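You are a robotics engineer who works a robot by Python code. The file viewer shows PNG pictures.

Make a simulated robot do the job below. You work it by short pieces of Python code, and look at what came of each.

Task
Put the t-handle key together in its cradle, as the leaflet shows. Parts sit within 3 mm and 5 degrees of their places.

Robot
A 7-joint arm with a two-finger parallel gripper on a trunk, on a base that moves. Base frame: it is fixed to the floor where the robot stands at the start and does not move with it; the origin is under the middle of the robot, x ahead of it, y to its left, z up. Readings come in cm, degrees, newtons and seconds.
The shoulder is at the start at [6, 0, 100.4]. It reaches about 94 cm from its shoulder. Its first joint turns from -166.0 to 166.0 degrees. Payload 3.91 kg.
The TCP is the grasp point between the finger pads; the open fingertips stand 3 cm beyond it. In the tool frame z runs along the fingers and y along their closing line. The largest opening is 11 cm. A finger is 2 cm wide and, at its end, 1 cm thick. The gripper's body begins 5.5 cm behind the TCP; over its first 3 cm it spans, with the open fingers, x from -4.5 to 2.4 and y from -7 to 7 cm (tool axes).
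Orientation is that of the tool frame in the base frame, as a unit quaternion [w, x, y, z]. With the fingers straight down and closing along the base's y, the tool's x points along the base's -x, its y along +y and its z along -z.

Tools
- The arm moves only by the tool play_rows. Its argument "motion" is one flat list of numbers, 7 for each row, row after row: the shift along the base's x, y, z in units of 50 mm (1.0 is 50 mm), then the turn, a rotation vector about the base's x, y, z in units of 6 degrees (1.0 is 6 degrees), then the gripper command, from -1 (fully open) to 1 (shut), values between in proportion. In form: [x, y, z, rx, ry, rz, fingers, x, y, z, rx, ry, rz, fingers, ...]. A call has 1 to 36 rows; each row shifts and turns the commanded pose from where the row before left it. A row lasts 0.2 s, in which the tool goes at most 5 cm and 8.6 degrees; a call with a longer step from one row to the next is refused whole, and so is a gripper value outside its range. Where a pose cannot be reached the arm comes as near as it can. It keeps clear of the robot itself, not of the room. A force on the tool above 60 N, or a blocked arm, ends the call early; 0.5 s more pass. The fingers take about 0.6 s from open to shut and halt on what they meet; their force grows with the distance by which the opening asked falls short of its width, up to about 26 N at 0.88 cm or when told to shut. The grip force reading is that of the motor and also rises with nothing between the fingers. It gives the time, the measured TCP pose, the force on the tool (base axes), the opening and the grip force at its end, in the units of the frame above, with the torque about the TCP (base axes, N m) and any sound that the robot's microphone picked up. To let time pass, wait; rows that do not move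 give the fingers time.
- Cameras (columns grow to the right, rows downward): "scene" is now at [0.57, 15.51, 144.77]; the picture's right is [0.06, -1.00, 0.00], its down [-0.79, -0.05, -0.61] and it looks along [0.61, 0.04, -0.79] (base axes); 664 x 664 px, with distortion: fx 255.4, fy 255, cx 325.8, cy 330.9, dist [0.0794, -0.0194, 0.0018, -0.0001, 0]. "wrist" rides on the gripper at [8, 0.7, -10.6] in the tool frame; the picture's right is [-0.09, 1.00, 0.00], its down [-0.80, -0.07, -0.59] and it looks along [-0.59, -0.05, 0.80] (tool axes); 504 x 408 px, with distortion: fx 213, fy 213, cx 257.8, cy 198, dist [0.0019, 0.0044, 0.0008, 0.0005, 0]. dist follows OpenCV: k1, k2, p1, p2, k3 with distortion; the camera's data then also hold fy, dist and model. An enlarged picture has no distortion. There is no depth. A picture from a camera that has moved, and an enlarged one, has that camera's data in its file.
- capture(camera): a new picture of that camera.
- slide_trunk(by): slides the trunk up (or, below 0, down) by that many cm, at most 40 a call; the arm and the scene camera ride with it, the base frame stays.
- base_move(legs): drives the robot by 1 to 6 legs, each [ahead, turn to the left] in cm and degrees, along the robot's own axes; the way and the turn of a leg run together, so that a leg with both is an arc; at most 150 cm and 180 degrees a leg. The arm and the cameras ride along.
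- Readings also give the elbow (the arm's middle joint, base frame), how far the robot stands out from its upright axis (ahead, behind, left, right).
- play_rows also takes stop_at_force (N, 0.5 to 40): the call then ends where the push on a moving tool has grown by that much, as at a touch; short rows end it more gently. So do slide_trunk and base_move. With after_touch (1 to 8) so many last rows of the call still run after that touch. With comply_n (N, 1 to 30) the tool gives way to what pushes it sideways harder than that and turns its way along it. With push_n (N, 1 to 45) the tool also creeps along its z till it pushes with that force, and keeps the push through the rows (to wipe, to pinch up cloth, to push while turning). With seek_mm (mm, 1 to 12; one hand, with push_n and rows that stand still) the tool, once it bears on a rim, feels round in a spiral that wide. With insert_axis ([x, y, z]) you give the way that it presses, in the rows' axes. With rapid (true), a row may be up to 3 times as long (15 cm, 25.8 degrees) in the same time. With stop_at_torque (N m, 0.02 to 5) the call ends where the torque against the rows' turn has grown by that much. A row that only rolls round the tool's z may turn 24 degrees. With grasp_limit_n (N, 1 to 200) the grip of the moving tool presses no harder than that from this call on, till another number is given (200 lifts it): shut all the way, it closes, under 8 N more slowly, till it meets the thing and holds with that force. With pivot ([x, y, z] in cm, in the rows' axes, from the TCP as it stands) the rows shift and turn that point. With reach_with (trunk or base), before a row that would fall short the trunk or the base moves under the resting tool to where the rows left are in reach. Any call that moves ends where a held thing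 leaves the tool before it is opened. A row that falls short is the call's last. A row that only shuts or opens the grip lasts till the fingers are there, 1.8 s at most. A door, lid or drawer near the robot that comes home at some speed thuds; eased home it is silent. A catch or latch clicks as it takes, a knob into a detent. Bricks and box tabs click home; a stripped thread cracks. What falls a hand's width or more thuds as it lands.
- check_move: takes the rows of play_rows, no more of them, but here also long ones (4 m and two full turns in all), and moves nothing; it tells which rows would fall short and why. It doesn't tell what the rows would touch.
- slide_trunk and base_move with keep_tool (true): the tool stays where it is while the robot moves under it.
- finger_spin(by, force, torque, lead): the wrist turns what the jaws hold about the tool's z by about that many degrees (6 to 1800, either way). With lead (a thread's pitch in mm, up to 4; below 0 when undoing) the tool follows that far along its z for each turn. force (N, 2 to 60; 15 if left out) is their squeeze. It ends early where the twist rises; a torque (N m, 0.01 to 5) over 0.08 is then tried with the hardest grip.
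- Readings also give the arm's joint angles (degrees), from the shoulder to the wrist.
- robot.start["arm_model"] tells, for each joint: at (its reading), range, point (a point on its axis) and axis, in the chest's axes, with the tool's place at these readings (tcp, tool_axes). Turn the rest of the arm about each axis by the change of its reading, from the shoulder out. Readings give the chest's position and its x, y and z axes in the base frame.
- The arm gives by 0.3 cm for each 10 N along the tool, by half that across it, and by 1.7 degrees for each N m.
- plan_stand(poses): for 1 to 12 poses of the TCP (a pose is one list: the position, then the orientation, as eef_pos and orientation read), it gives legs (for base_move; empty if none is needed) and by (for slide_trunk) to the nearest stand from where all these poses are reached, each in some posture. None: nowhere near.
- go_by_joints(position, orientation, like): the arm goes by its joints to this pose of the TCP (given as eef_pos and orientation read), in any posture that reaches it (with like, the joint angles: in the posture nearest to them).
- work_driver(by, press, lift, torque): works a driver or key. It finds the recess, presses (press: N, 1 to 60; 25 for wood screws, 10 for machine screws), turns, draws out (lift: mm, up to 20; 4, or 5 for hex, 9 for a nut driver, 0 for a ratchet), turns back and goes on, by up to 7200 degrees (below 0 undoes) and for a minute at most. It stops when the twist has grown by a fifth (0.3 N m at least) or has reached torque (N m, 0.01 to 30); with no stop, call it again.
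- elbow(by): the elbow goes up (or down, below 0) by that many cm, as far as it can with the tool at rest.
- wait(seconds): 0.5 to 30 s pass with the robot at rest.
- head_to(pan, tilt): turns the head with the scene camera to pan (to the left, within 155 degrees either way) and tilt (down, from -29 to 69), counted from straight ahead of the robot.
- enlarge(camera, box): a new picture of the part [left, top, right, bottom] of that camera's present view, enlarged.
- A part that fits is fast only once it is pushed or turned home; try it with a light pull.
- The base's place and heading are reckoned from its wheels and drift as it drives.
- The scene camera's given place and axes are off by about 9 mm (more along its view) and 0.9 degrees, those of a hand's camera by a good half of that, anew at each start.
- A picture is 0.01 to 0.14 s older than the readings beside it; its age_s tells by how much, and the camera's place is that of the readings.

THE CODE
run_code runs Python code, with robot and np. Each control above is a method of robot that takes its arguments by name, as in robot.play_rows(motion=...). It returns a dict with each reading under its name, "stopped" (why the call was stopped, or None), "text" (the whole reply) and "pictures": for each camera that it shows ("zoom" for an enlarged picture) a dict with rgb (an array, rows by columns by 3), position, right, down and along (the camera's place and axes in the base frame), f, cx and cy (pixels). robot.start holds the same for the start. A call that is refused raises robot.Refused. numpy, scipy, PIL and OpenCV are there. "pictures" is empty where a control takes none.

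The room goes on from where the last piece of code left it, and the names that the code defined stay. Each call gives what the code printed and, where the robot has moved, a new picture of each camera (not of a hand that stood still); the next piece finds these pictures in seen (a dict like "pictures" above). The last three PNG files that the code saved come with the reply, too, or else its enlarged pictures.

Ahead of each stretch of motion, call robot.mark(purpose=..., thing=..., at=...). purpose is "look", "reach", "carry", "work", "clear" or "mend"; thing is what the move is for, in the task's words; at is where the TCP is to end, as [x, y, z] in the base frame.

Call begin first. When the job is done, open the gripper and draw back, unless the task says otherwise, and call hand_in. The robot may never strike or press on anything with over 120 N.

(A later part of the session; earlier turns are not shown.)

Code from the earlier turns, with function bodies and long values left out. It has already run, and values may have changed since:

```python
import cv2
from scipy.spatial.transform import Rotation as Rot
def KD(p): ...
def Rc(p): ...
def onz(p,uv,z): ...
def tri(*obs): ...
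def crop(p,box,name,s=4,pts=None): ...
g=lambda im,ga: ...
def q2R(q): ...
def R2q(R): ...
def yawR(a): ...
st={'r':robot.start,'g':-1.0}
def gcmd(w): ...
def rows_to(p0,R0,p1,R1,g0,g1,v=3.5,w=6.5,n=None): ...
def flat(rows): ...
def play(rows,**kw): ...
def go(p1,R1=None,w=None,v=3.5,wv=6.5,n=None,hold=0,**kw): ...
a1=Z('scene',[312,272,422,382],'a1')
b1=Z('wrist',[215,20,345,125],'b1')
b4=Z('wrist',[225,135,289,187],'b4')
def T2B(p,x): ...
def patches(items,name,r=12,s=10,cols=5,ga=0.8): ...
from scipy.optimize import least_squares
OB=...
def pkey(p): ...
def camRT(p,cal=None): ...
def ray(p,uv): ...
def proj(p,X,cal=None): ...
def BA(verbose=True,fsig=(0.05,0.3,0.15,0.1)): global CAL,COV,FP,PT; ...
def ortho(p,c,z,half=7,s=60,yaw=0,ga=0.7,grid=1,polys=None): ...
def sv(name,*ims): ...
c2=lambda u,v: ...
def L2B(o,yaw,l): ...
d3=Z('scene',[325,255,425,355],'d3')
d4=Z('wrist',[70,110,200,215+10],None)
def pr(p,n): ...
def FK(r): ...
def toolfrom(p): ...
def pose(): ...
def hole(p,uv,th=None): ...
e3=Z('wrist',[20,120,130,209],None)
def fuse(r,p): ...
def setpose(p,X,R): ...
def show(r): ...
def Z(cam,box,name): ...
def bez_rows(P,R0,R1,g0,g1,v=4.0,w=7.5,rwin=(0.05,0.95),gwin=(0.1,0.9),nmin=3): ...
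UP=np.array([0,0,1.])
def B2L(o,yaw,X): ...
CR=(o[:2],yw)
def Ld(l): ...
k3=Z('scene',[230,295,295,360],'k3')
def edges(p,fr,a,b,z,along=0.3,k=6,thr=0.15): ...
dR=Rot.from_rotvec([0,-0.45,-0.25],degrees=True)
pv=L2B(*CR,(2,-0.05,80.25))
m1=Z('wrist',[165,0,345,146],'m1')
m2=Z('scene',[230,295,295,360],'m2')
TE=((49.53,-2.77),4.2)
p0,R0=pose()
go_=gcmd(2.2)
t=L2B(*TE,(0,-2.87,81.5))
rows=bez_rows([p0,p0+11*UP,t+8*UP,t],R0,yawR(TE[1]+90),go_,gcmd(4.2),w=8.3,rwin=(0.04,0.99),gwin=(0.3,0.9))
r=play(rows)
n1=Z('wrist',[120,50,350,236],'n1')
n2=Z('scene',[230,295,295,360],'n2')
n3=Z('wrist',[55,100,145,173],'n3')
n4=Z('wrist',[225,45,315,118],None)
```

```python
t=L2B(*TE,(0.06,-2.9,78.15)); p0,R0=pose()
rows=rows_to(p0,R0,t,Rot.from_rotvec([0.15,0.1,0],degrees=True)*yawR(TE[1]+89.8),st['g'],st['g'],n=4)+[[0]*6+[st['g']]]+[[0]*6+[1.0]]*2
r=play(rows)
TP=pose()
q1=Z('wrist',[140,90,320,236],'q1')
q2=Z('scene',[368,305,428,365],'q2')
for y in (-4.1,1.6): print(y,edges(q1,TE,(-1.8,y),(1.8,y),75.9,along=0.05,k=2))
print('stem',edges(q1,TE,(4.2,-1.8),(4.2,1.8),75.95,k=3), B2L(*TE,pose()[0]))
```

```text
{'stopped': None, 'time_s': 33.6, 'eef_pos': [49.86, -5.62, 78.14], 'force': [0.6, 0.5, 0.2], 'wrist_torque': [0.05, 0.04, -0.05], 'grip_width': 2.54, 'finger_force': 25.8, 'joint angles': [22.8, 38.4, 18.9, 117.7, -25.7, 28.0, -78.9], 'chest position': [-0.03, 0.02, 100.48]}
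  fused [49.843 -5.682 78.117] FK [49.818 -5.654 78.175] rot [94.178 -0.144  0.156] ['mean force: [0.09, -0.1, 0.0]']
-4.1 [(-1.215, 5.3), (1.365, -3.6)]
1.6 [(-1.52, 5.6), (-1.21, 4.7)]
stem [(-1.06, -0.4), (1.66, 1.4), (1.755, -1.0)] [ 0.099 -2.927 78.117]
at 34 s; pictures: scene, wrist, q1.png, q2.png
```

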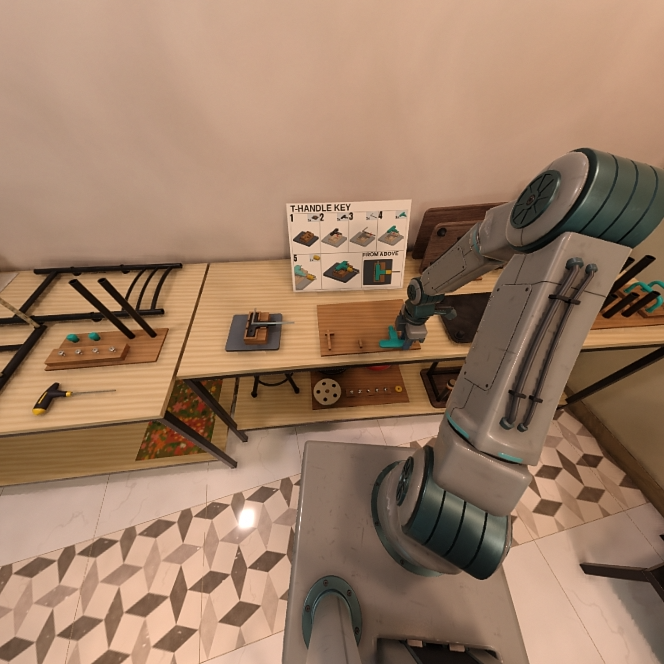

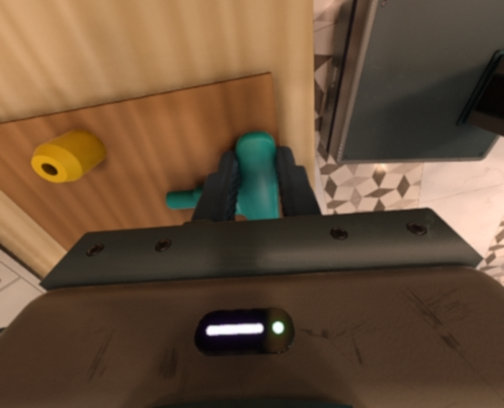

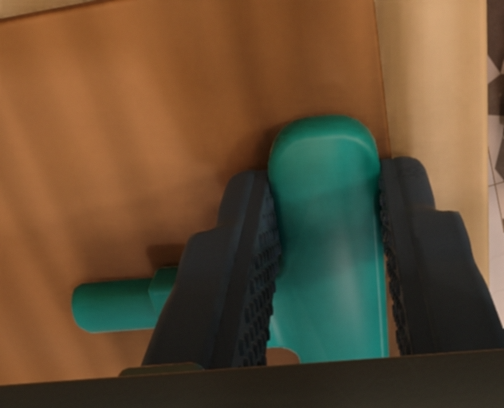

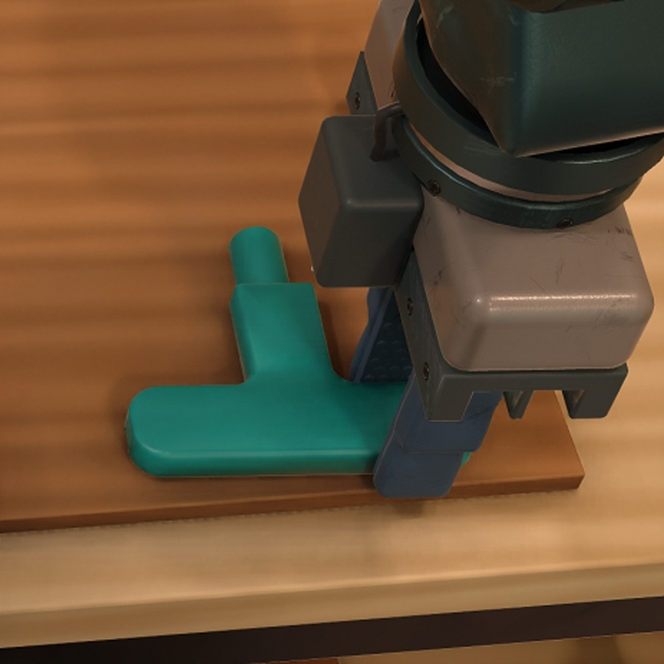

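```python
q3=Z('wrist',[20,115,120,196],None)
p0,R0=pose(); t=L2B(*CR,(0.02,-2.93,84.0))
rows=bez_rows([p0,p0+12*UP,t+5*UP,t],R0,yawR(CR[1]+90),1,1,v=4.2,rwin=(0.08,0.92))
robot.mark(purpose='carry',thing='teal handle half',at=[t[0],t[1],82.5])
r=play(rows)
s1=Z('wrist',[140,70,330,224],'s1')
s2=Z('scene',[230,295,295,360],'s2')
print(B2L(*CR,pose()[0]))
```

```text
{'stopped': None, 'time_s': 37.5, 'eef_pos': [49.63, 43.12, 83.98], 'force': [-0.8, -0.4, -1.0], 'wrist_torque': [0.02, 0.02, 0.0], 'grip_width': 2.54, 'finger_force': 25.9, 'joint angles': [-42.3, 48.9, 3.8, 78.1, -3.6, 53.0, 41.7], 'chest position': [-0.02, 0.05, 100.48]}
  fused [49.643 43.14  84.057] FK [49.691 43.145 84.14 ] rot [ 5.252  0.049 -0.114] []
[-0.09  -3.005 84.057]
at 37 s; pictures: scene, wrist, s1.png, s2.png
```

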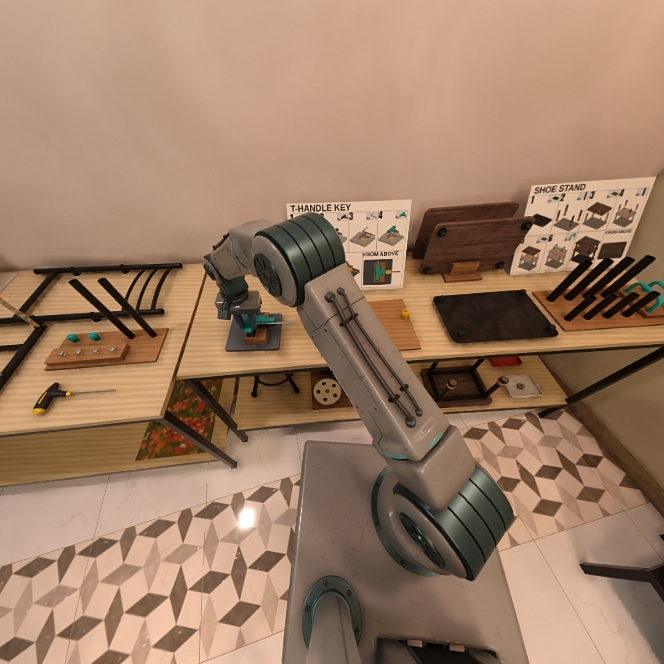

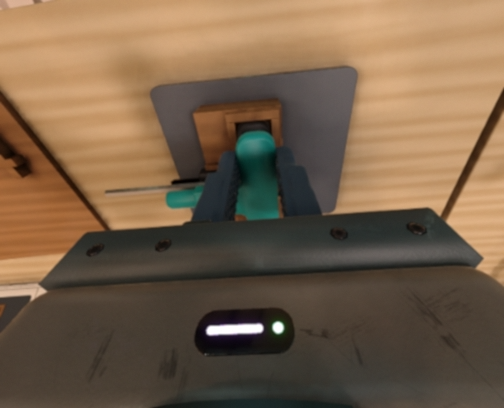

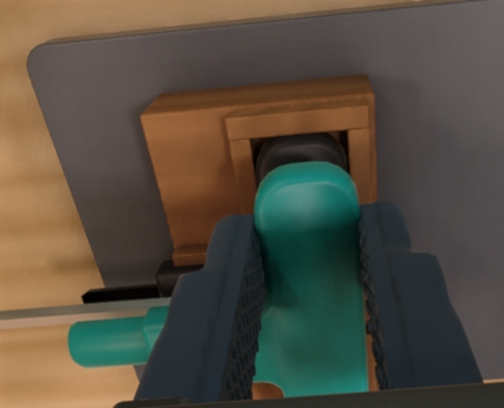

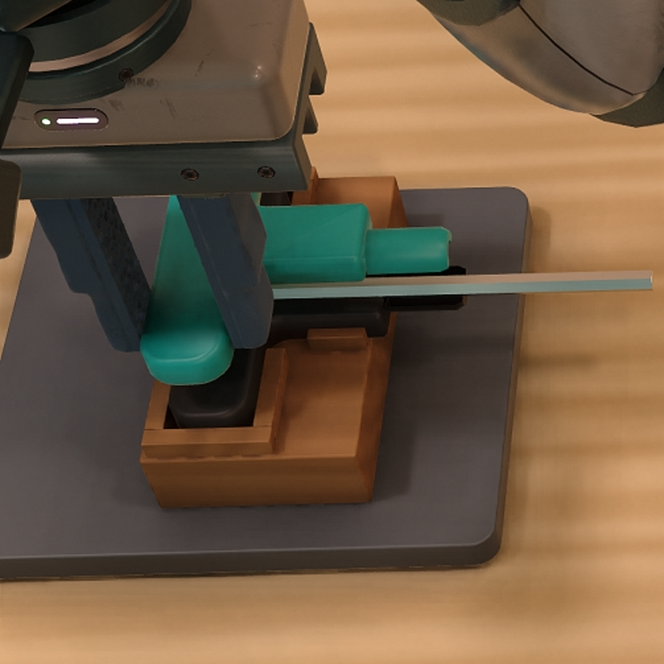

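```python
s3=Z('wrist',[185,88,295,177],None); s4=Z('wrist',[95,150,215,247],None)
kt=L2B(*CR,(13.5,-0.07,79.46))
it=[(n,s3,pr(s3,n)) for n in ('inN','outN','frN')]+[('nkN',p,tuple(proj(p,L2B(*CR,(7.53,-0.73,79.15)))[0].round(1))) for p in (k3,s4)]+[('kt',p,tuple(proj(p,kt)[0].round(1))) for p in (s2,s4)]
patches(it,'pt',r=20,s=6,cols=4,ga=0.6)
```

```text
at 37 s; pictures: pt.png
```

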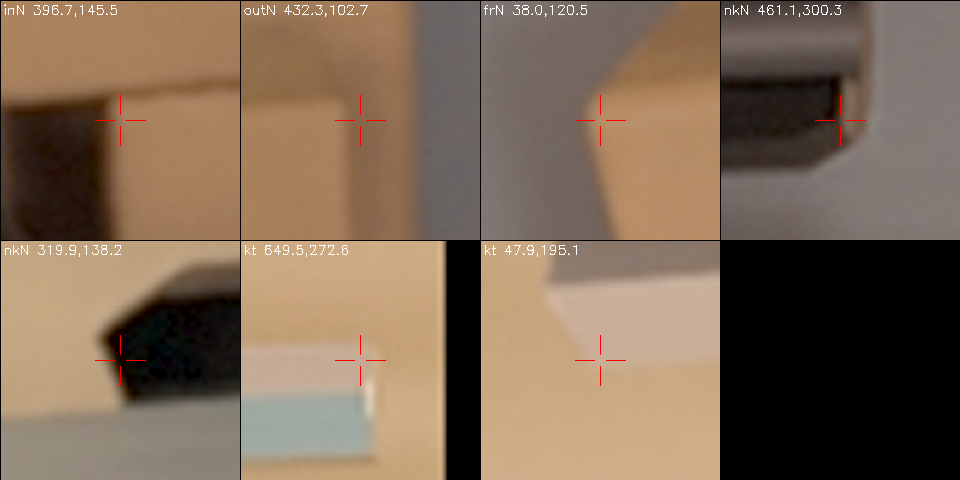

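```python
OB['inN'].append((s3,(394.7,141.3)));OB['outN'].append((s3,(429.5,98.7)));OB['frN'].append((s3,(35.0,117.2)))
OB['kt']=[(s2,(650.5,277.9)),(s4,(38.2,183.1))]
OB['capH']+=[(n3,(179.5,253.3)),(q3,hole(q3,pr(q3,'capH'),th=120)[0])]
BA(False)
for n in ('inN','inF','frN','frF','wN2','wF2','nkF','kt'): print(n,B2L(*CR,PT[n]))
from scipy.ndimage import map_coordinates, gaussian_filter
def outline(p,score,bad=None,step=4,off=4):
    im=p['rgb'].astype(float); sc=gaussian_filter(score(im),0.7); m=(sc>0).astype(np.uint8)
    m=cv2.morphologyEx(m,cv2.MORPH_OPEN,np.ones((3,3),np.uint8))
    cs,_=cv2.findContours(m,cv2.RETR_EXTERNAL,cv2.CHAIN_APPROX_NONE); out=[]
    ms=gaussian_filter(m.astype(float),2); gy,gx=np.gradient(ms); ts=np.linspace(-off,off,41)
    for c in cs:
        if len(c)<80: continue
        for x,y in c[::step,0]:
            if min(x,y)<6 or x>im.shape[1]-7 or y>im.shape[0]-7: continue
            nv=-np.array([gx[y,x],gy[y,x]]); nv/=np.linalg.norm(nv)+1e-9
            col=np.stack([map_coordinates(im[...,k],[y+ts*nv[1],x+ts*nv[0]],order=1) for k in range(3)],1)
            if bad is not None and bad(col[-1]): continue
            d=col[-1]-col[0]; f=np.clip((col-col[0])@d/(d@d+1e-9),0,1); t0=off-2*off*f.mean()
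            out.append([x+t0*nv[0],y+t0*nv[1]])
    return np.array(out)
tealsc=lambda im:np.minimum(im[...,1]-im[...,0]-18,im[...,1]-im[...,2]*0.95)
def rays(p,uv):
    o,R=camRT(p); d=np.c_[(uv-[p['cx'],p['cy']])/p['f'],np.ones(len(uv))]@R.T; return o,d/np.linalg.norm(d,axis=1,keepdims=True)
def rbox(x,y,hx,hy,r):
    a=np.abs(x)-hx+r;b=np.abs(y)-hy+r; return np.hypot(np.maximum(a,0),np.maximum(b,0))+np.minimum(np.maximum(a,b),0)-r
def sdf_teal(P,s):
    hl,hw,rc,sw,sl,th,rf,rn,nl=s; x,y,z=P[...,0],P[...,1],P[...,2]
    d2=np.minimum(rbox(x,y,hw,hl,rc),rbox(x-sl/2,y,sl/2,sw,rf))
    a=d2+rf;b=np.abs(z-th/2)-th/2+rf; d=np.hypot(np.maximum(a,0),np.maximum(b,0))+np.minimum(np.maximum(a,b),0)-rf
    rr=np.hypot(y,z); dn=np.maximum.reduce([rr-rn,-z,x-nl,4-x,(rr-rn+0.13)*0.87+(x-nl)*0.5])
    return np.minimum(d,dn)
def silres(sdf,s,X,R,RY,cen=(1,0,0.6),span=7,n=281):
    out=[]
    for o,d in RY:
        ol=R.inv().apply(o-X); dl=R.inv().apply(d); t0=(np.array(cen)-ol)@dl.T
        T=t0[:,None]+np.linspace(-span,span,n); v=sdf(ol+dl[:,None]*T[...,None],s); tb=T[np.arange(len(T)),v.argmin(1)]
        T=tb[:,None]+np.linspace(-1,1,41)*2*span/n; out.append(sdf(ol+dl[:,None]*T[...,None],s).min(1))
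    return np.concatenate(out)
dark=lambda c:c[0]<70 and c[2]>=c[0]-8 or c[0]<c[1]+4
tv=[a1,b1,d3,n1,q2]; RY=[rays(p,outline(p,tealsc,lambda c:c[0]<80 or c[0]<c[1]+25,step=6)) for p in tv]
def near(RY,c,r):
    return [(o,d[np.linalg.norm(np.cross(d,np.array(c)-o),axis=1)<r]) for o,d in RY]
RY=near(RY,(51,-2.7,75.5),7.5); print([len(d) for o,d in RY])
sh0=np.array([4.98,1.29,1.0,1.2,5.0,1.24,0.15,0.8,7.5])
f=lambda x:np.r_[silres(sdf_teal,x[4:],x[:3],Rot.from_euler('z',x[3],degrees=True),RY)/0.02,(x[4:]-sh0)/0.2]
s=least_squares(f,np.r_[49.55,-2.77,74.77,4.2,sh0],loss='cauchy',diff_step=1e-4); print(s.x,np.median(abs(s.fun))*0.02,PT['trNR']); SH=s.x[4:]
```

```text
cost 17.320075747464976 scene [-0.271  0.049  1.786  0.12  -0.379  0.425] [0.161 0.182 0.152 0.112 0.106 0.06 ] 
wrist [ 0.076  0.901  0.681 -0.083 -0.162  0.385] [0.033 0.1   0.13  0.12  0.094 0.082] 
fing [-0.026  0.06  -0.007 -0.013] [0.04  0.027 0.144 0.021]
[('fing', 'w', [-1.3, -1.7]), ('fing', 'w', [0.3, 2.0]), ('fing', 'w', [2.4, -2.3]), ('fing', 's', [-1.6, 0.3]), ('fing', 's', [-2.4, -0.2])]
inN [-1.326 -5.108 78.63 ]
inF [-1.322  5.045 78.628]
frN [ 4.529 -5.827 77.906]
frF [ 4.538  5.746 77.912]
wN2 [ 2.019 -2.054 78.634]
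wF2 [ 2.023  1.98  78.619]
nkF [ 7.56   0.589 79.134]
kt [13.563 -0.302 79.436]
[85, 195, 91, 69, 54]
[49.601 -2.806 74.792  4.182  4.989  1.289  1.01   1.19   5.012  1.258
  0.336  0.758  7.491] 0.008791908108956914 [ 48.853 -11.01   74.695]
at 37 s; pictures: none, as the robot has not moved
```

```python
def fit_teal(views,z0,save=True):
    UV=[outline(p,tealsc,dark,step=3) for p in views]; RY=[rays(p,u) for p,u in zip(views,UV)]
    def f(x):
        R=Rot.from_euler('z',CR[1],degrees=True)*Rot.from_rotvec(x[3:6],degrees=True)
        return silres(sdf_teal,SH,L2B(*CR,x[:3]),R,RY)/0.02
    s=least_squares(lambda x:np.r_[f(x-1),(x[3:5]-1)/0.3],np.array([0,0,z0,0,0,0.])+1,loss='cauchy',diff_step=[1e-3,1e-3,2e-5,1e-2,1e-2,1e-2]); x=s.x-1
    print('teal local',x,'med',np.median(abs(s.fun))*0.02,[len(u) for u in UV])
    if save:
        i=0;ims=[]
        for p,u in zip(views,UV):
            im=p['rgb'].copy()
            for q in u: cv2.circle(im,tuple(np.round(q).astype(int)),1,(255,255,255) if abs(s.fun[i])<1.5 else (255,0,0),-1); i+=1
            ims.append(np.pad(im,((0,664-im.shape[0]),(0,0),(0,0))))
        sv('fit',*ims)
    return x
x=fit_teal([s1,s2],80.7)
zb=PT['nkF'][2]
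for xx in (1.2,4): print('groove',xx,edges(k3,CR,(xx,-0.9),(xx,0.9),zb,k=5))
print('neck',edges(k3,CR,(6.3,-1.2),(6.3,1.2),zb,k=5),edges(n2,CR,(6.3,-1.2),(6.3,1.2),zb,k=5))
for y in (1,4): print('groove',y,edges(k3,CR,(-0.7,y),(0.7,y),zb,k=4))
for y in (-3,3): print('back',edges(k3,CR,(-1.6,y),(-0.8,y),zb,k=1),edges(n2,CR,(-1.6,y),(-0.8,y),zb,k=1))
```

```text
teal local [-0.105 -0.084 80.776  2.191  0.363  0.121] med 0.01538424453994719 [131, 145]
groove 1.2 [(-0.565, -0.5), (-0.445, -0.8), (-0.015, -2.1), (0.305, 3.9), (0.395, -0.8)]
groove 4 [(-0.43, -1.5), (-0.01, -1.9), (0.185, 1.4), (0.3, 3.0), (0.8, -1.0)]
neck [(-1.075, -3.2), (-0.425, 3.3), (-0.265, 2.0), (-0.1, -1.8), (0.74, 4.2)] [(-1.105, -2.5), (-0.47, 11.6), (-0.04, 2.4), (0.32, -14.4), (0.705, 4.6)]
groove 1 [(-0.32, -1.2), (-0.23, -1.2), (-0.16, 0.5), (0.415, 1.2)]
groove 4 [(-0.33, -1.4), (-0.22, -0.5), (-0.02, 0.4), (0.405, 1.0)]
back [(-1.17, -9.4)] [(-1.16, -9.5)]
back [(-1.18, -8.9)] [(-1.15, -8.2)]
at 37 s; pictures: fit.png
```

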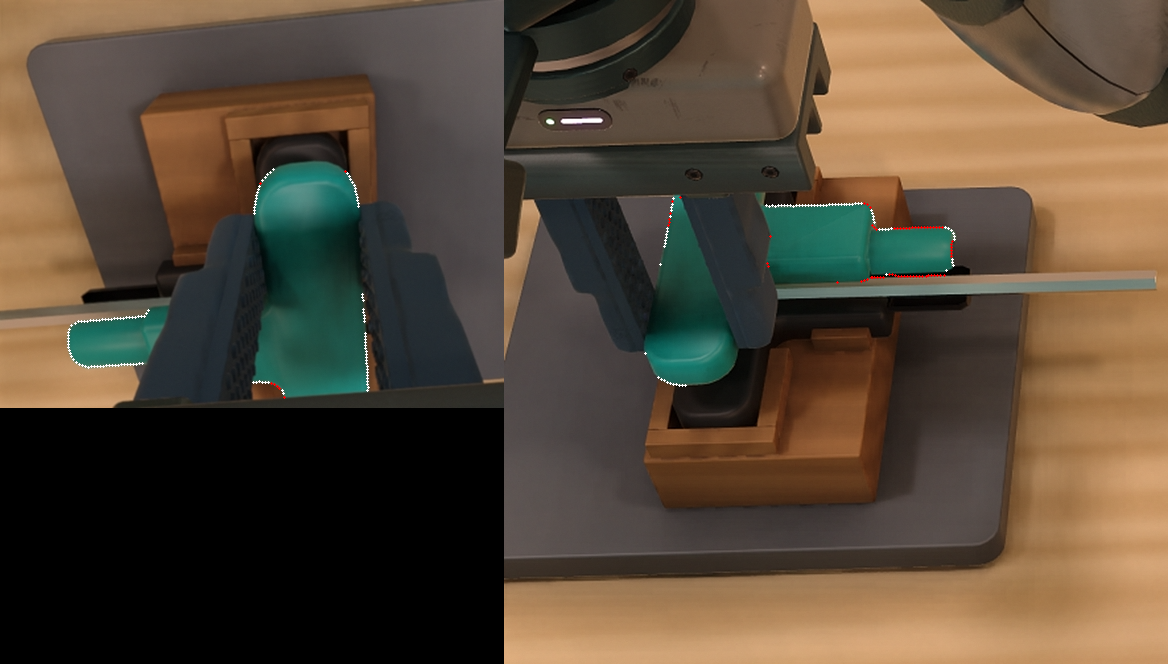

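```python
s5=Z('wrist',[140,90,320,236],None)
u1=outline(q1,tealsc,dark,step=1);u2=outline(s5,tealsc,dark,step=1)
from scipy.spatial import cKDTree
dd=cKDTree(u1).query(u2)[0]; print(np.percentile(dd,[25,50,75,90]))
def fit_teal(views,z0,zs=0.1):
    UV=[outline(p,tealsc,dark,step=3) for p in views]; RY=[rays(p,u) for p,u in zip(views,UV)]
    def f(x):
        r=silres(sdf_teal,SH,L2B(*CR,x[:3]),Rot.from_euler('z',CR[1]+x[3],degrees=True),RY)/0.02
        return np.r_[np.sign(r)*np.sqrt(np.log1p(r*r))/3,(x[2]-z0)/zs]
    s=least_squares(lambda x:f(x-1),np.array([0,0,z0,0.])+1,diff_step=[1e-3,1e-3,2e-5,1e-2]); x=s.x-1
    print('teal local',x,'med',np.median(abs(s.fun))*0.06); return x
for v in ([s1,s2],[s1],[s2]): fit_teal(v,80.72)
```

```text
[0.243 0.467 0.758 1.265]
teal local [-0.107 -0.105 80.752  0.215] med 0.01664837874347443
teal local [-0.113 -0.132 80.747  0.314] med 0.00830483747447385
teal local [-0.107 -0.071 80.717  0.501] med 0.012020731887957081
at 37 s; pictures: 113_zoom.png
```

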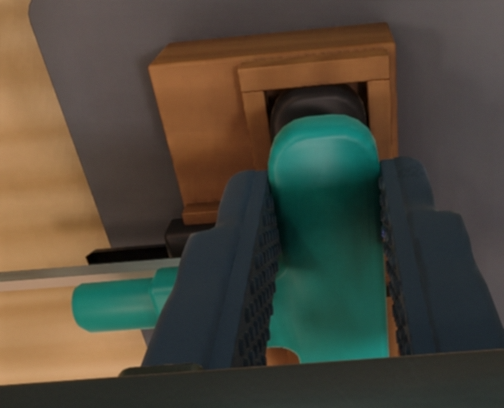

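```python
p0,R0=pose()
rows=rows_to(p0,R0,p0+Ld((0.14,0.02,-0.75)),Rot.from_euler('z',-0.33,degrees=True)*R0,1,1,n=3)+[[0,0,-0.14/5,0,0,0,1]]*8
r=play(rows,stop_at_force=5)
s1=Z('wrist',[140,70,330,224],'s1')
s2=Z('scene',[230,295,295,360],'s2')
print(B2L(*CR,pose()[0]))
for v in ([s1,s2],[s2]): fit_teal(v,pose()[0][2]-3.33)
```

```text
{'stopped': "stopped in row 11: the force on the tool changed by as much as was asked; the commanded pose now lies on the row's line, as far along as the tool got", 'time_s': 40.3, 'eef_pos': [49.68, 42.84, 82.46], 'force': [0.0, 0.3, -0.6], 'wrist_torque': [0.02, 0.09, 0.01], 'grip_width': 2.54, 'finger_force': 26.4, 'joint angles': [-42.2, 50.0, 3.7, 78.7, -3.5, 51.3, 41.9], 'chest position': [-0.02, 0.05, 100.47]}
  fused [49.69  42.903 82.552] FK [49.681 42.969 82.638] rot [4.856 0.149 0.02 ] ['heard: snap', "stopped in row 11: the force on the tool changed by as much as was asked; the commanded pose now lies on the row's line, as far along as the tool got"]
[ 0.15  -2.978 82.552]
teal local [ 0.137 -0.141 79.228 -0.07 ] med 0.011162122426811643
teal local [ 0.155 -0.202 79.273  0.239] med 0.01177270823404651
at 40 s; pictures: scene, wrist, s1.png, s2.png
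```

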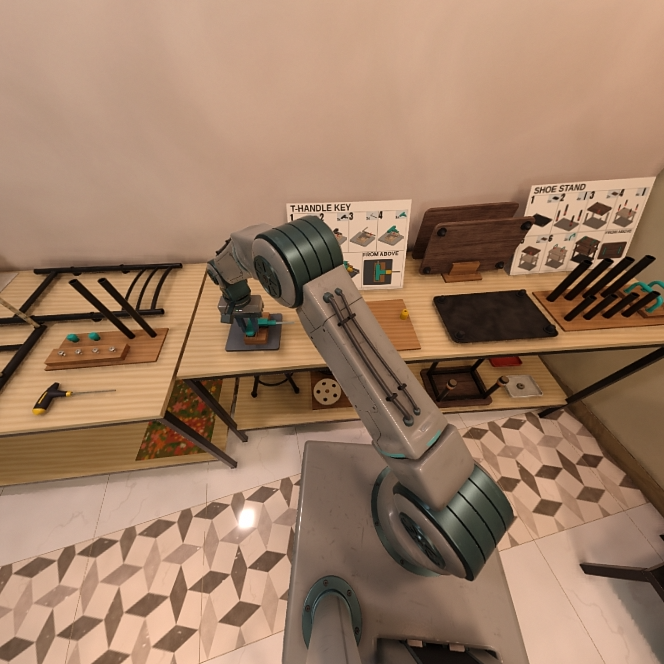

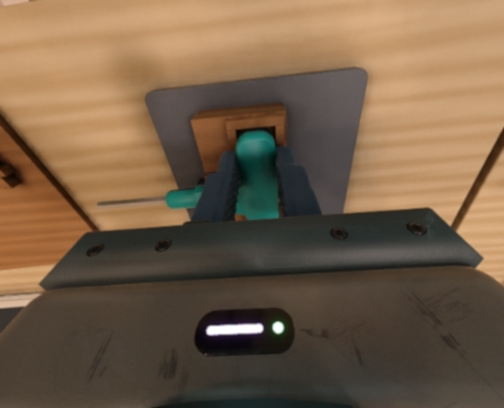

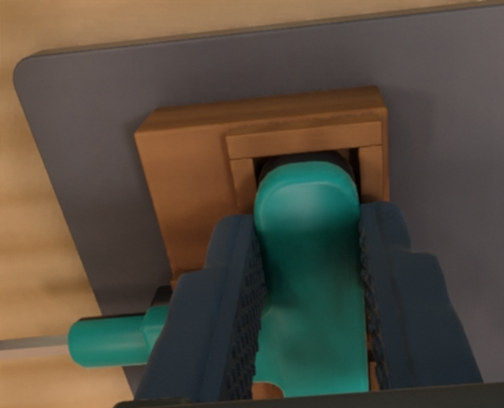

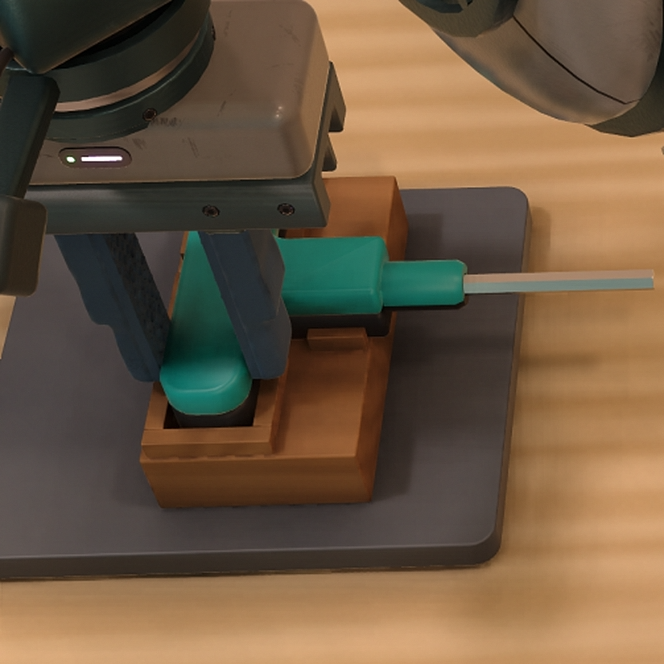

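```python
robot.mark(purpose='work',thing='teal handle half (press home, light pull)',at=list(pose()[0]))
r=play([[0,0,-0.16/5,0,0,0,1]]*3+[[0]*6+[1]]*2)
s6=Z('scene',[230,295,295,360],None)
r=play([[0,0,0.24/5,0,0,0,1]]*3+[[0]*6+[1]]*2)
s7=Z('scene',[230,295,295,360],None)
for p in (n2,s2,s6,s7): print(edges(p,CR,(10,-1),(10,1),79.44,k=3))
sv('c1',*[cv2.resize(g(p['rgb'],0.6)[220:470,140:500],None,fx=2.2,fy=2.2,interpolation=cv2.INTER_CUBIC) for p in (s6,s7)])
```

```text
{'stopped': None, 'time_s': 41.6, 'eef_pos': [49.68, 42.85, 82.44], 'force': [-1.1, 1.0, 9.6], 'wrist_torque': [0.07, 0.1, 0.02], 'grip_width': 2.54, 'finger_force': 26.4, 'joint angles': [-42.3, 50.2, 3.6, 78.4, -3.6, 51.5, 42.0], 'chest position': [-0.08, -0.0, 100.49]}
  fused [49.654 42.913 82.534] FK [49.688 42.955 82.596] rot [ 4.83  -0.092 -0.027] ['mean force: [-0.4, 1.03, 9.96]']
{'stopped': None, 'time_s': 42.6, 'eef_pos': [49.69, 42.82, 82.72], 'force': [0.2, 1.6, -1.8], 'wrist_torque': [0.15, 0.07, 0.03], 'grip_width': 2.54, 'finger_force': 26.0, 'joint angles': [-42.3, 49.9, 3.6, 78.6, -3.6, 51.7, 42.0], 'chest position': [-0.01, 0.07, 100.48]}
  fused [49.657 42.919 82.74 ] FK [49.677 42.942 82.803] rot [ 4.904 -0.104  0.   ] ['mean force: [-0.33, 2.15, -1.92]']
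[(-0.715, 3.7), (-0.295, 2.1), (0.06, -5.2)]
[(-0.72, 3.9), (-0.285, 2.4), (0.055, -5.2)]
[(-0.705, 3.8), (-0.275, 2.3), (0.08, -5.2)]
[(-0.505, 4.3), (-0.08, 2.6), (0.26, -6.4)]
at 43 s; pictures: scene, wrist, c1.png
```

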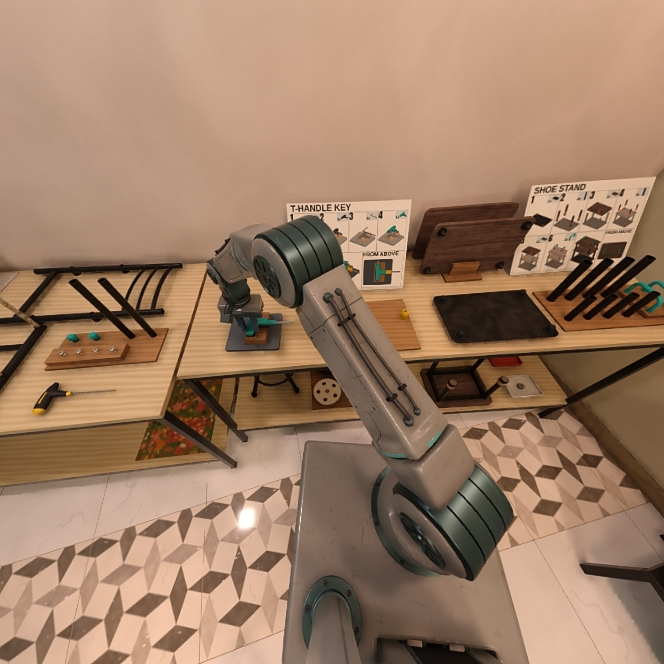

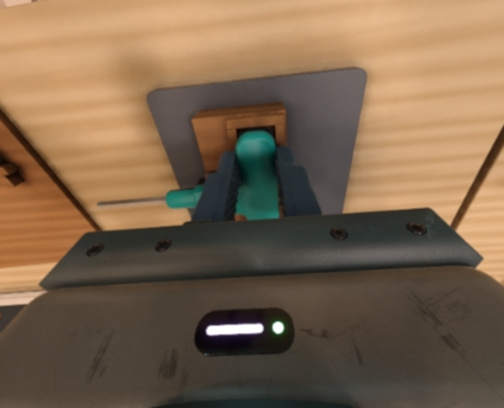

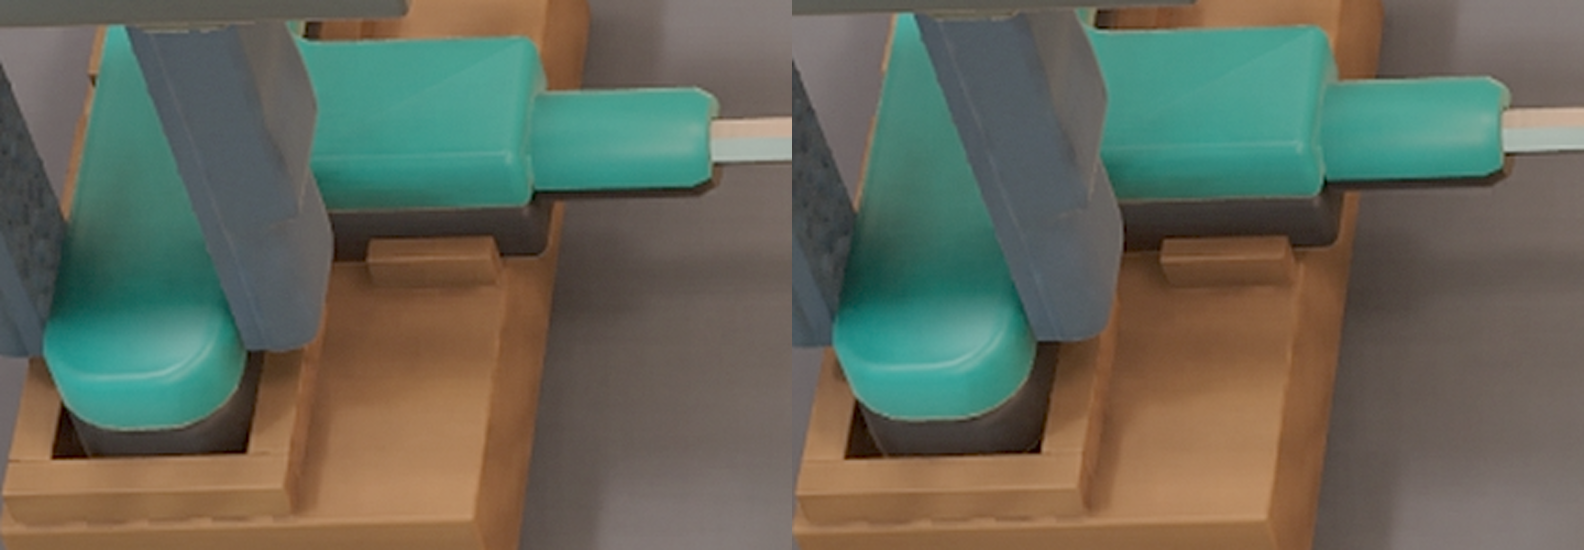

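```python
ysc=lambda im:(im[...,1]-im[...,2])/(im[...,1]+im[...,2]+8)-0.5
def sdf_col(P,s):
    R_,H,hc,rt=s; rr=np.hypot(P[...,0],P[...,1]); z=P[...,2]; L=np.hypot(hc,R_-rt)
    return np.maximum.reduce([rr-R_,-z,z-H,((rr-rt)*hc+(z-H)*(R_-rt))/L])
cv_=[a1,b4,d4,e3,n3,q3]; RY=near([rays(p,outline(p,ysc,None,step=5)) for p in cv_],(61.4,-6.95,76.4),2.4); print([len(d) for o,d in RY])
f=lambda x:silres(sdf_col,x[3:],x[:3],Rot.identity(),RY,cen=(0,0,1.6),span=3,n=121)/0.02
s=least_squares(f,np.r_[61.4,-6.95,74.75,1.15,3.35,0.7,0.8],loss='soft_l1',diff_step=1e-4); print(s.x,np.median(abs(s.fun))*0.02,PT['capH']); CS=s.x[3:]; CP=s.x[:3]
print('hole dia',np.linalg.norm(onz(b4,(223,229.5),PT['capH'][2])-onz(b4,(269.2,229.5),PT['capH'][2])))
sv('o1',ortho(n3,PT['capH'],PT['capH'][2],half=2,s=150),ortho(d4,PT['capH'],PT['capH'][2],half=2,s=150))
def tiltR(yaw,a): # a>0: fingers point toward the camera's side
    return yawR(yaw)*Rot.from_euler('y',a,degrees=True)
print(tiltR(-85,60).as_matrix().T, tiltR(-85,-30).as_matrix().T)
p0,R0=pose()
def longrows(seq):
    p,R=pose(); out=[]
    for X,R1,n in seq: out+=rows_to(p,R,X,R1,0,0,n=n); p,R=np.array(X,float),R1
    return out
for yw in (-85,-45,5):
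  for al in (50,60):
    seq=[(p0+8*UP,R0,2),((61.4,-6.2,84),tiltR(yw,al-90),10),((61.4,-6.2,78),tiltR(yw,al-90),2),((61.4,-6.2,86),tiltR(yw,al-90),2),(L2B(*CR,(19,0,80)),tiltR(-85,al),12),(L2B(*CR,(8.3,0,80)),tiltR(-85,al),3)]
    print(yw,al,robot.check_move(motion=flat(longrows(seq)))['text'])
```

```text
[34, 97, 89, 150, 150, 174]
[61.455 -6.961 74.762  1.19   3.304  0.73   0.841] 0.005350131696333042 [61.454 -6.969 78.054]
hole dia 0.7849724464852049
[[-0.044  0.498  0.866]
 [ 0.996  0.087  0.   ]
 [-0.075  0.863 -0.5  ]] [[-0.075  0.863 -0.5  ]
 [ 0.996  0.087  0.   ]
 [ 0.044 -0.498 -0.866]]
-85 50 every row is in reach
-85 60 every row is in reach
-45 50 every row is in reach
-45 60 every row is in reach
5 50 every row is in reach
5 60 every row is in reach
at 43 s; pictures: scene, wrist, o1.png
```

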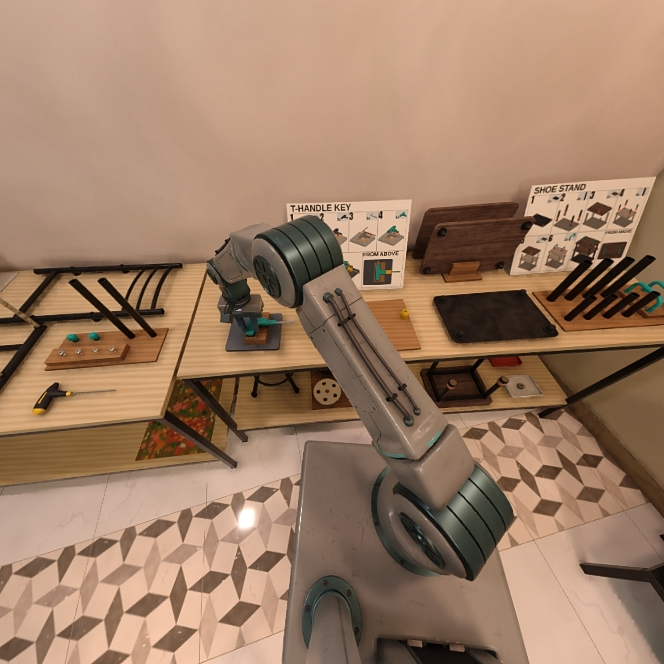

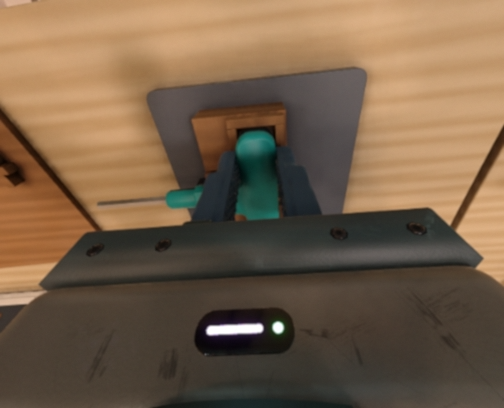

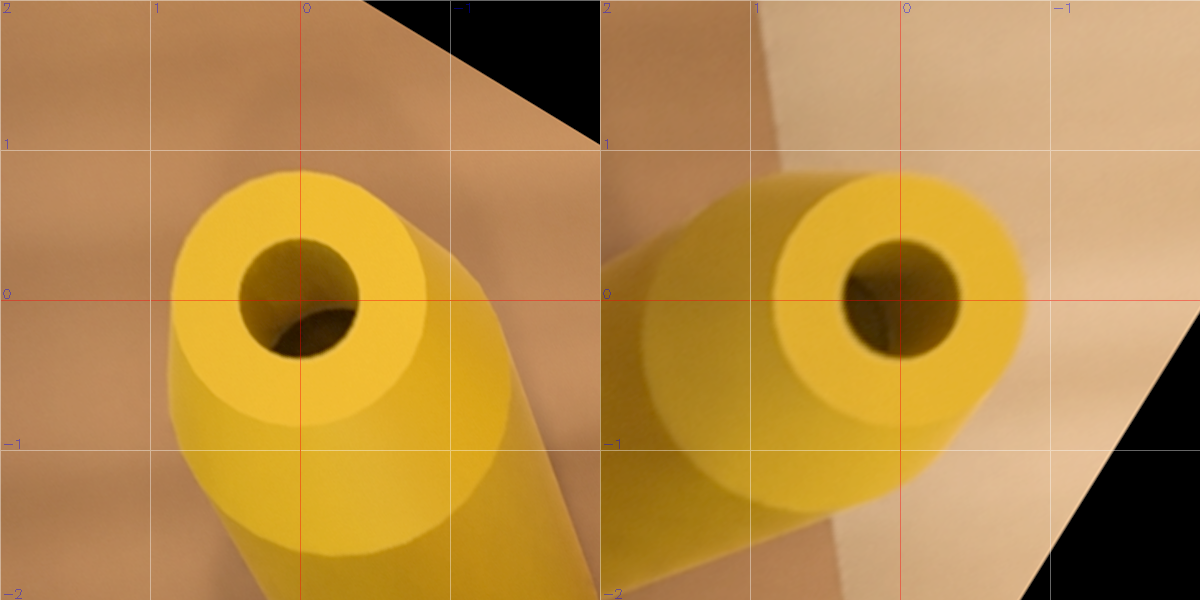

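```python
go_=gcmd(4.2)
robot.mark(purpose='clear',thing='teal handle half',at=list(pose()[0]-0.25*UP))
r=play([[0,0.04/5,-0.18/5,0,0,0,1],[0,0.03/5,-0.14/5,0,0,0,1],[0]*6+[1],[0]*6+[go_]])
assert r['grip_width']>3.6
p0,R0=pose(); AL=55; RP=tiltR(-85,AL-90); tz=RP.apply([0,0,1])
tg=CP+1.5*UP-2.29*tz; t=tg-3.5*tz
rows=bez_rows([p0,p0+12*UP,t-9*tz,t],R0,RP,go_,go_,v=4.2,w=7.5,rwin=(0.1,0.95))
print(len(rows),robot.check_move(motion=flat(rows))['text'])
robot.mark(purpose='reach',thing='yellow collar',at=list(tg))
r=play(rows)
t1=Z('wrist',[170,70,340,208],'t1')
t2=Z('scene',[230,295,295,360],'t2')
t3=Z('scene',[360,270,430,340],'t3'); print(t,tg)
```

```text
{'stopped': None, 'time_s': 43.7, 'eef_pos': [49.7, 43.0, 82.4], 'force': [0.2, -0.1, -0.7], 'wrist_torque': [-0.02, 0.01, 0.01], 'grip_width': 4.24, 'finger_force': 0.0, 'joint angles': [-42.4, 50.3, 3.5, 78.4, -3.6, 51.6, 42.1], 'chest position': [-0.03, 0.04, 100.48]}
  fused [49.684 42.953 82.42 ] FK [49.68  42.957 82.476] rot [ 4.799 -0.187  0.01 ] ['mean force: [0.41, 0.14, 0.49]']
17 every row is in reach
{'stopped': None, 'time_s': 47.7, 'eef_pos': [61.25, -3.59, 81.15], 'force': [-0.2, -0.1, 0.4], 'wrist_torque': [-0.02, 0.0, -0.01], 'grip_width': 4.24, 'finger_force': 0.0, 'joint angles': [-34.8, 54.7, -38.3, 95.2, -7.5, 40.2, 100.1], 'chest position': [-0.02, 0.04, 100.48]}
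  fused [61.188 -3.553 81.087] FK [61.172 -3.567 81.101] rot [-83.717 -35.208  -3.46 ] []
[61.166 -3.653 81.005] [61.341 -5.653 78.138]
at 48 s; pictures: scene, wrist, t1.png, t2.png, t3.png
```

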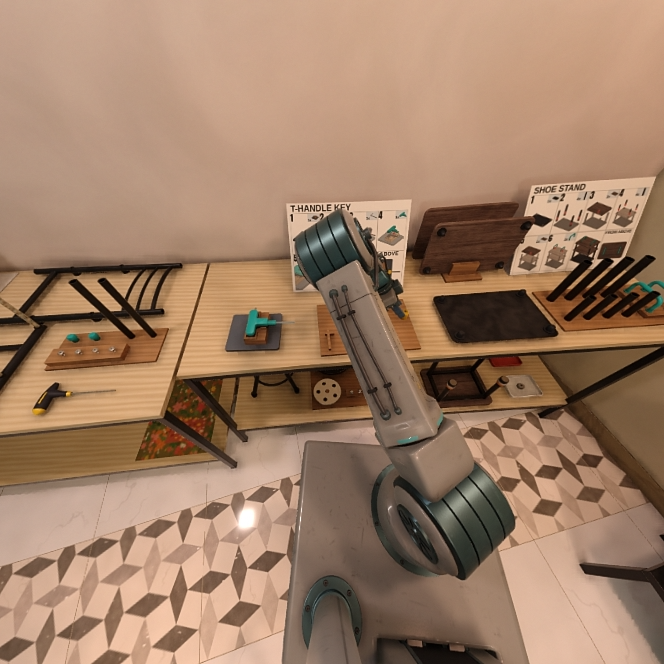

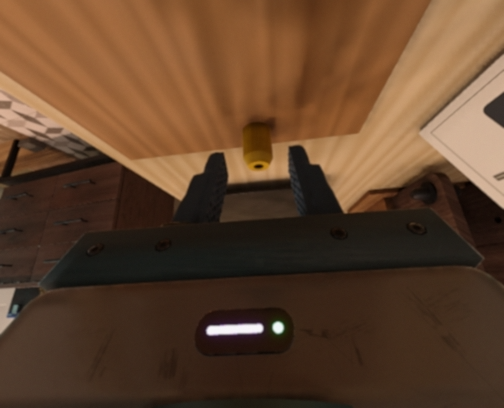

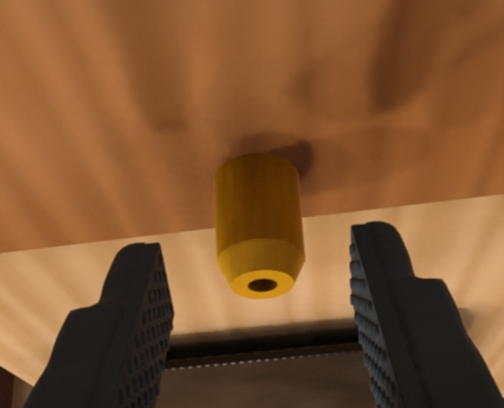

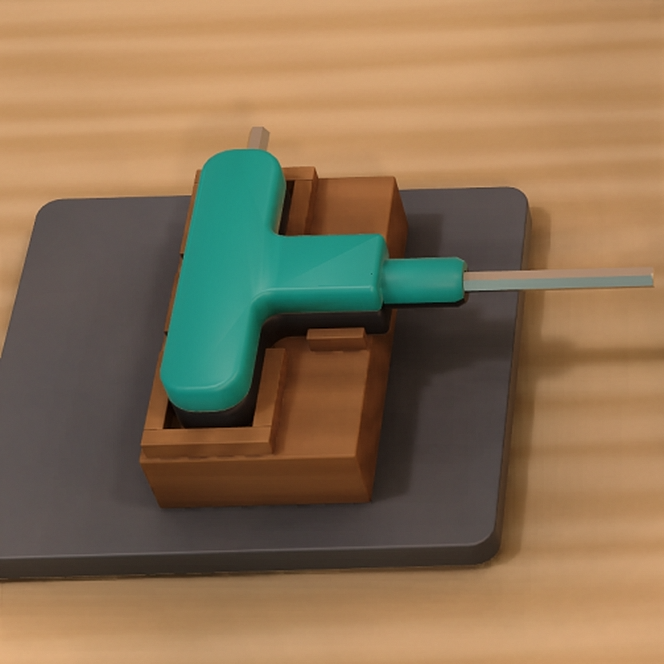

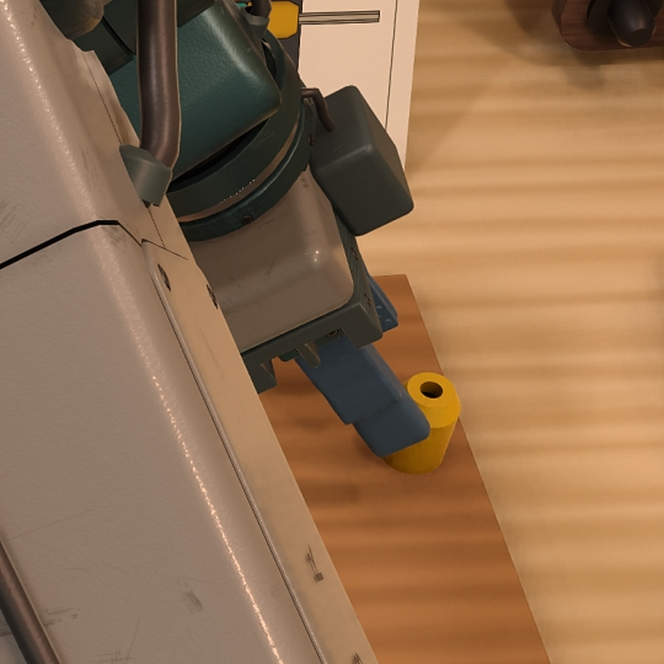

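```python
t4=Z('wrist',[225,115,295,180],None)
e=hole(t4,pr(t4,'capH'),th=110); print(e,pr(t4,'capH'))
o_,d_=ray(t4,e[0]); off=o_+d_*((PT['capH']-o_)@d_)-PT['capH']; print('offset',off)
assert np.linalg.norm(off)<0.3
p0,R0=pose()
rows=rows_to(p0,R0,tg+0.7*off,RP,st['g'],st['g'],n=4)+[[0]*6+[st['g']]]+[[0]*6+[gcmd(3.0)]]+[[0]*6+[1.0]]*2
r=play(rows); CPK=pose()
u1=Z('wrist',[200,125,320,222],'u1')
u2=Z('scene',[380,290,425,335],'u2')
```

```text
((242.41275024414062, 322.5728454589844), (27.171268463134766, 61.48828887939453), 86.4821548461914) (np.float64(239.3), np.float64(314.3))
offset [ 0.035 -0.046  0.094]
{'stopped': None, 'time_s': 50.0, 'eef_pos': [61.5, -5.93, 78.14], 'force': [-0.3, -0.5, -0.1], 'wrist_torque': [0.01, 0.01, -0.06], 'grip_width': 2.31, 'finger_force': 25.3, 'joint angles': [-31.8, 57.7, -37.4, 94.9, -6.6, 36.4, 99.7], 'chest position': [-0.02, 0.03, 100.48]}
  fused [61.425 -5.813 78.156] FK [61.408 -5.798 78.221] rot [-84.364 -34.757  -3.494] ['mean force: [-0.2, 0.16, -0.13]']
at 50 s; pictures: scene, wrist, u1.png, u2.png
```

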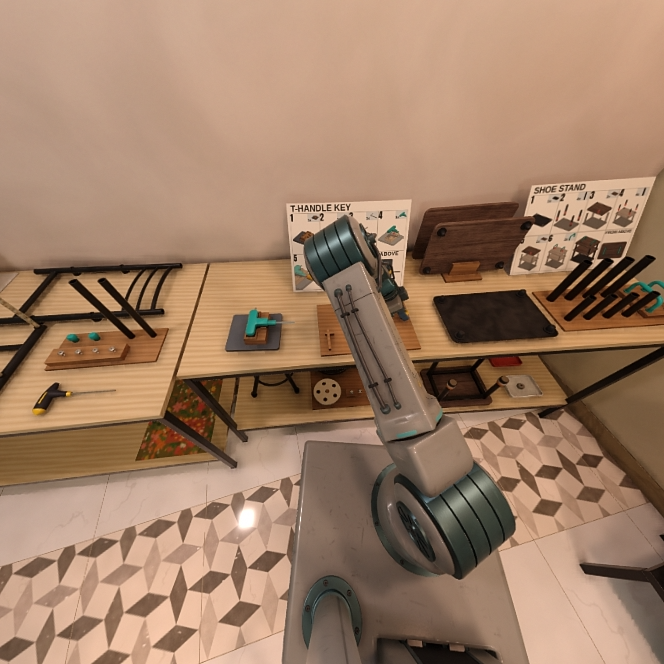

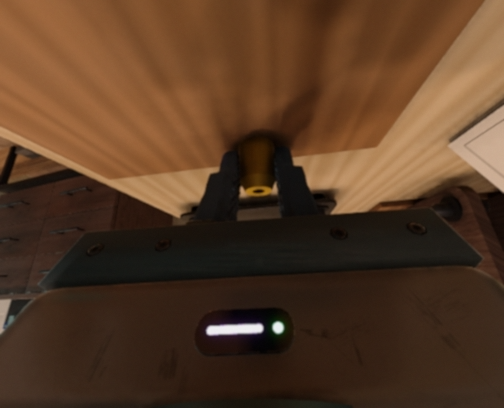

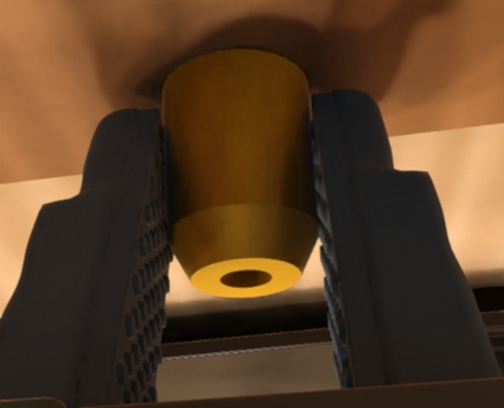

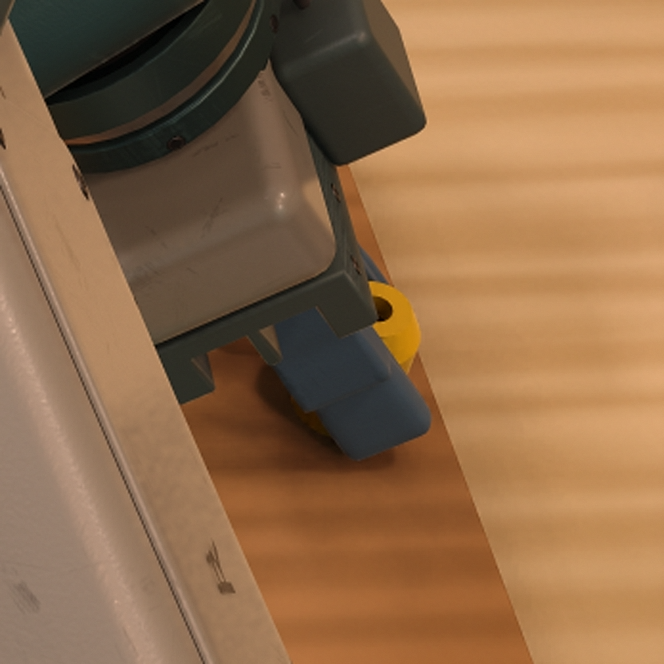

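```python
for xx in (8.2,10,13): print(xx,edges(n2,CR,(xx,-1),(xx,1),79.44,k=3),edges(t2,CR,(xx,-1),(xx,1),79.44,k=3))
xt=fit_teal([t2],79.17,zs=0.01)
p0,R0=pose()
Mt=R0.inv().apply(CP-p0); At=R0.inv().apply(UP); print(Mt,At); Mt[1]=0; At[1]=0; At/=np.linalg.norm(At)
al=90-np.degrees(np.arctan2(-At[0],-At[2])); R1=tiltR(CR[1],al); print(al,R1.apply(At))
t=L2B(*CR,(14.4,-0.03,79.13))-R1.apply(Mt)
rows=bez_rows([p0,p0+10*UP,t+Ld((8,0,3)),t],R0,R1,1,1,v=3.5,w=7.5,rwin=(0.07,0.92))
print(len(rows),robot.check_move(motion=flat(rows))['text'])
robot.mark(purpose='carry',thing='yellow collar',at=list(t))
r=play(rows)
v1=Z('wrist',[120,0,390,219],'v1')
v2=Z('scene',[250,285,320,355],'v2')
v3=Z('wrist',[185,90,325,203],'v3')
```

```text
8.2 [(-0.81, -4.2), (-0.72, 9.8), (0.055, -7.7)] [(-0.67, -5.0), (-0.585, 13.2), (0.175, -8.1)]
10 [(-0.715, 3.7), (-0.295, 2.1), (0.06, -5.2)] [(-0.6, 5.7), (-0.175, 2.0), (0.175, -5.6)]
13 [(-0.805, -2.8), (-0.74, -2.4), (0.04, 2.0)] [(-0.675, -5.3), (-0.595, 5.0), (-0.18, 2.6)]
teal local [ 0.113  0.022 79.171 -0.051] med 0.011652983000882768
[ 1.001 -0.079  3.439] [-0.572  0.005 -0.82 ]
55.090478574751614 [ 0.088 -0.996 -0.   ]
17 every row is in reach
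{'stopped': None, 'time_s': 53.8, 'eef_pos': [54.0, 25.57, 80.11], 'force': [0.1, 0.3, -0.6], 'wrist_torque': [-0.03, -0.01, -0.01], 'grip_width': 2.31, 'finger_force': 26.0, 'joint angles': [11.0, 54.6, 27.9, 104.0, 58.1, 39.6, 39.9], 'chest position': [-0.03, 0.03, 100.52]}
  fused [53.988 25.584 80.158] FK [53.993 25.607 80.213] rot [-81.202  54.918   6.88 ] []
at 54 s; pictures: scene, wrist, v1.png, v2.png, v3.png
```

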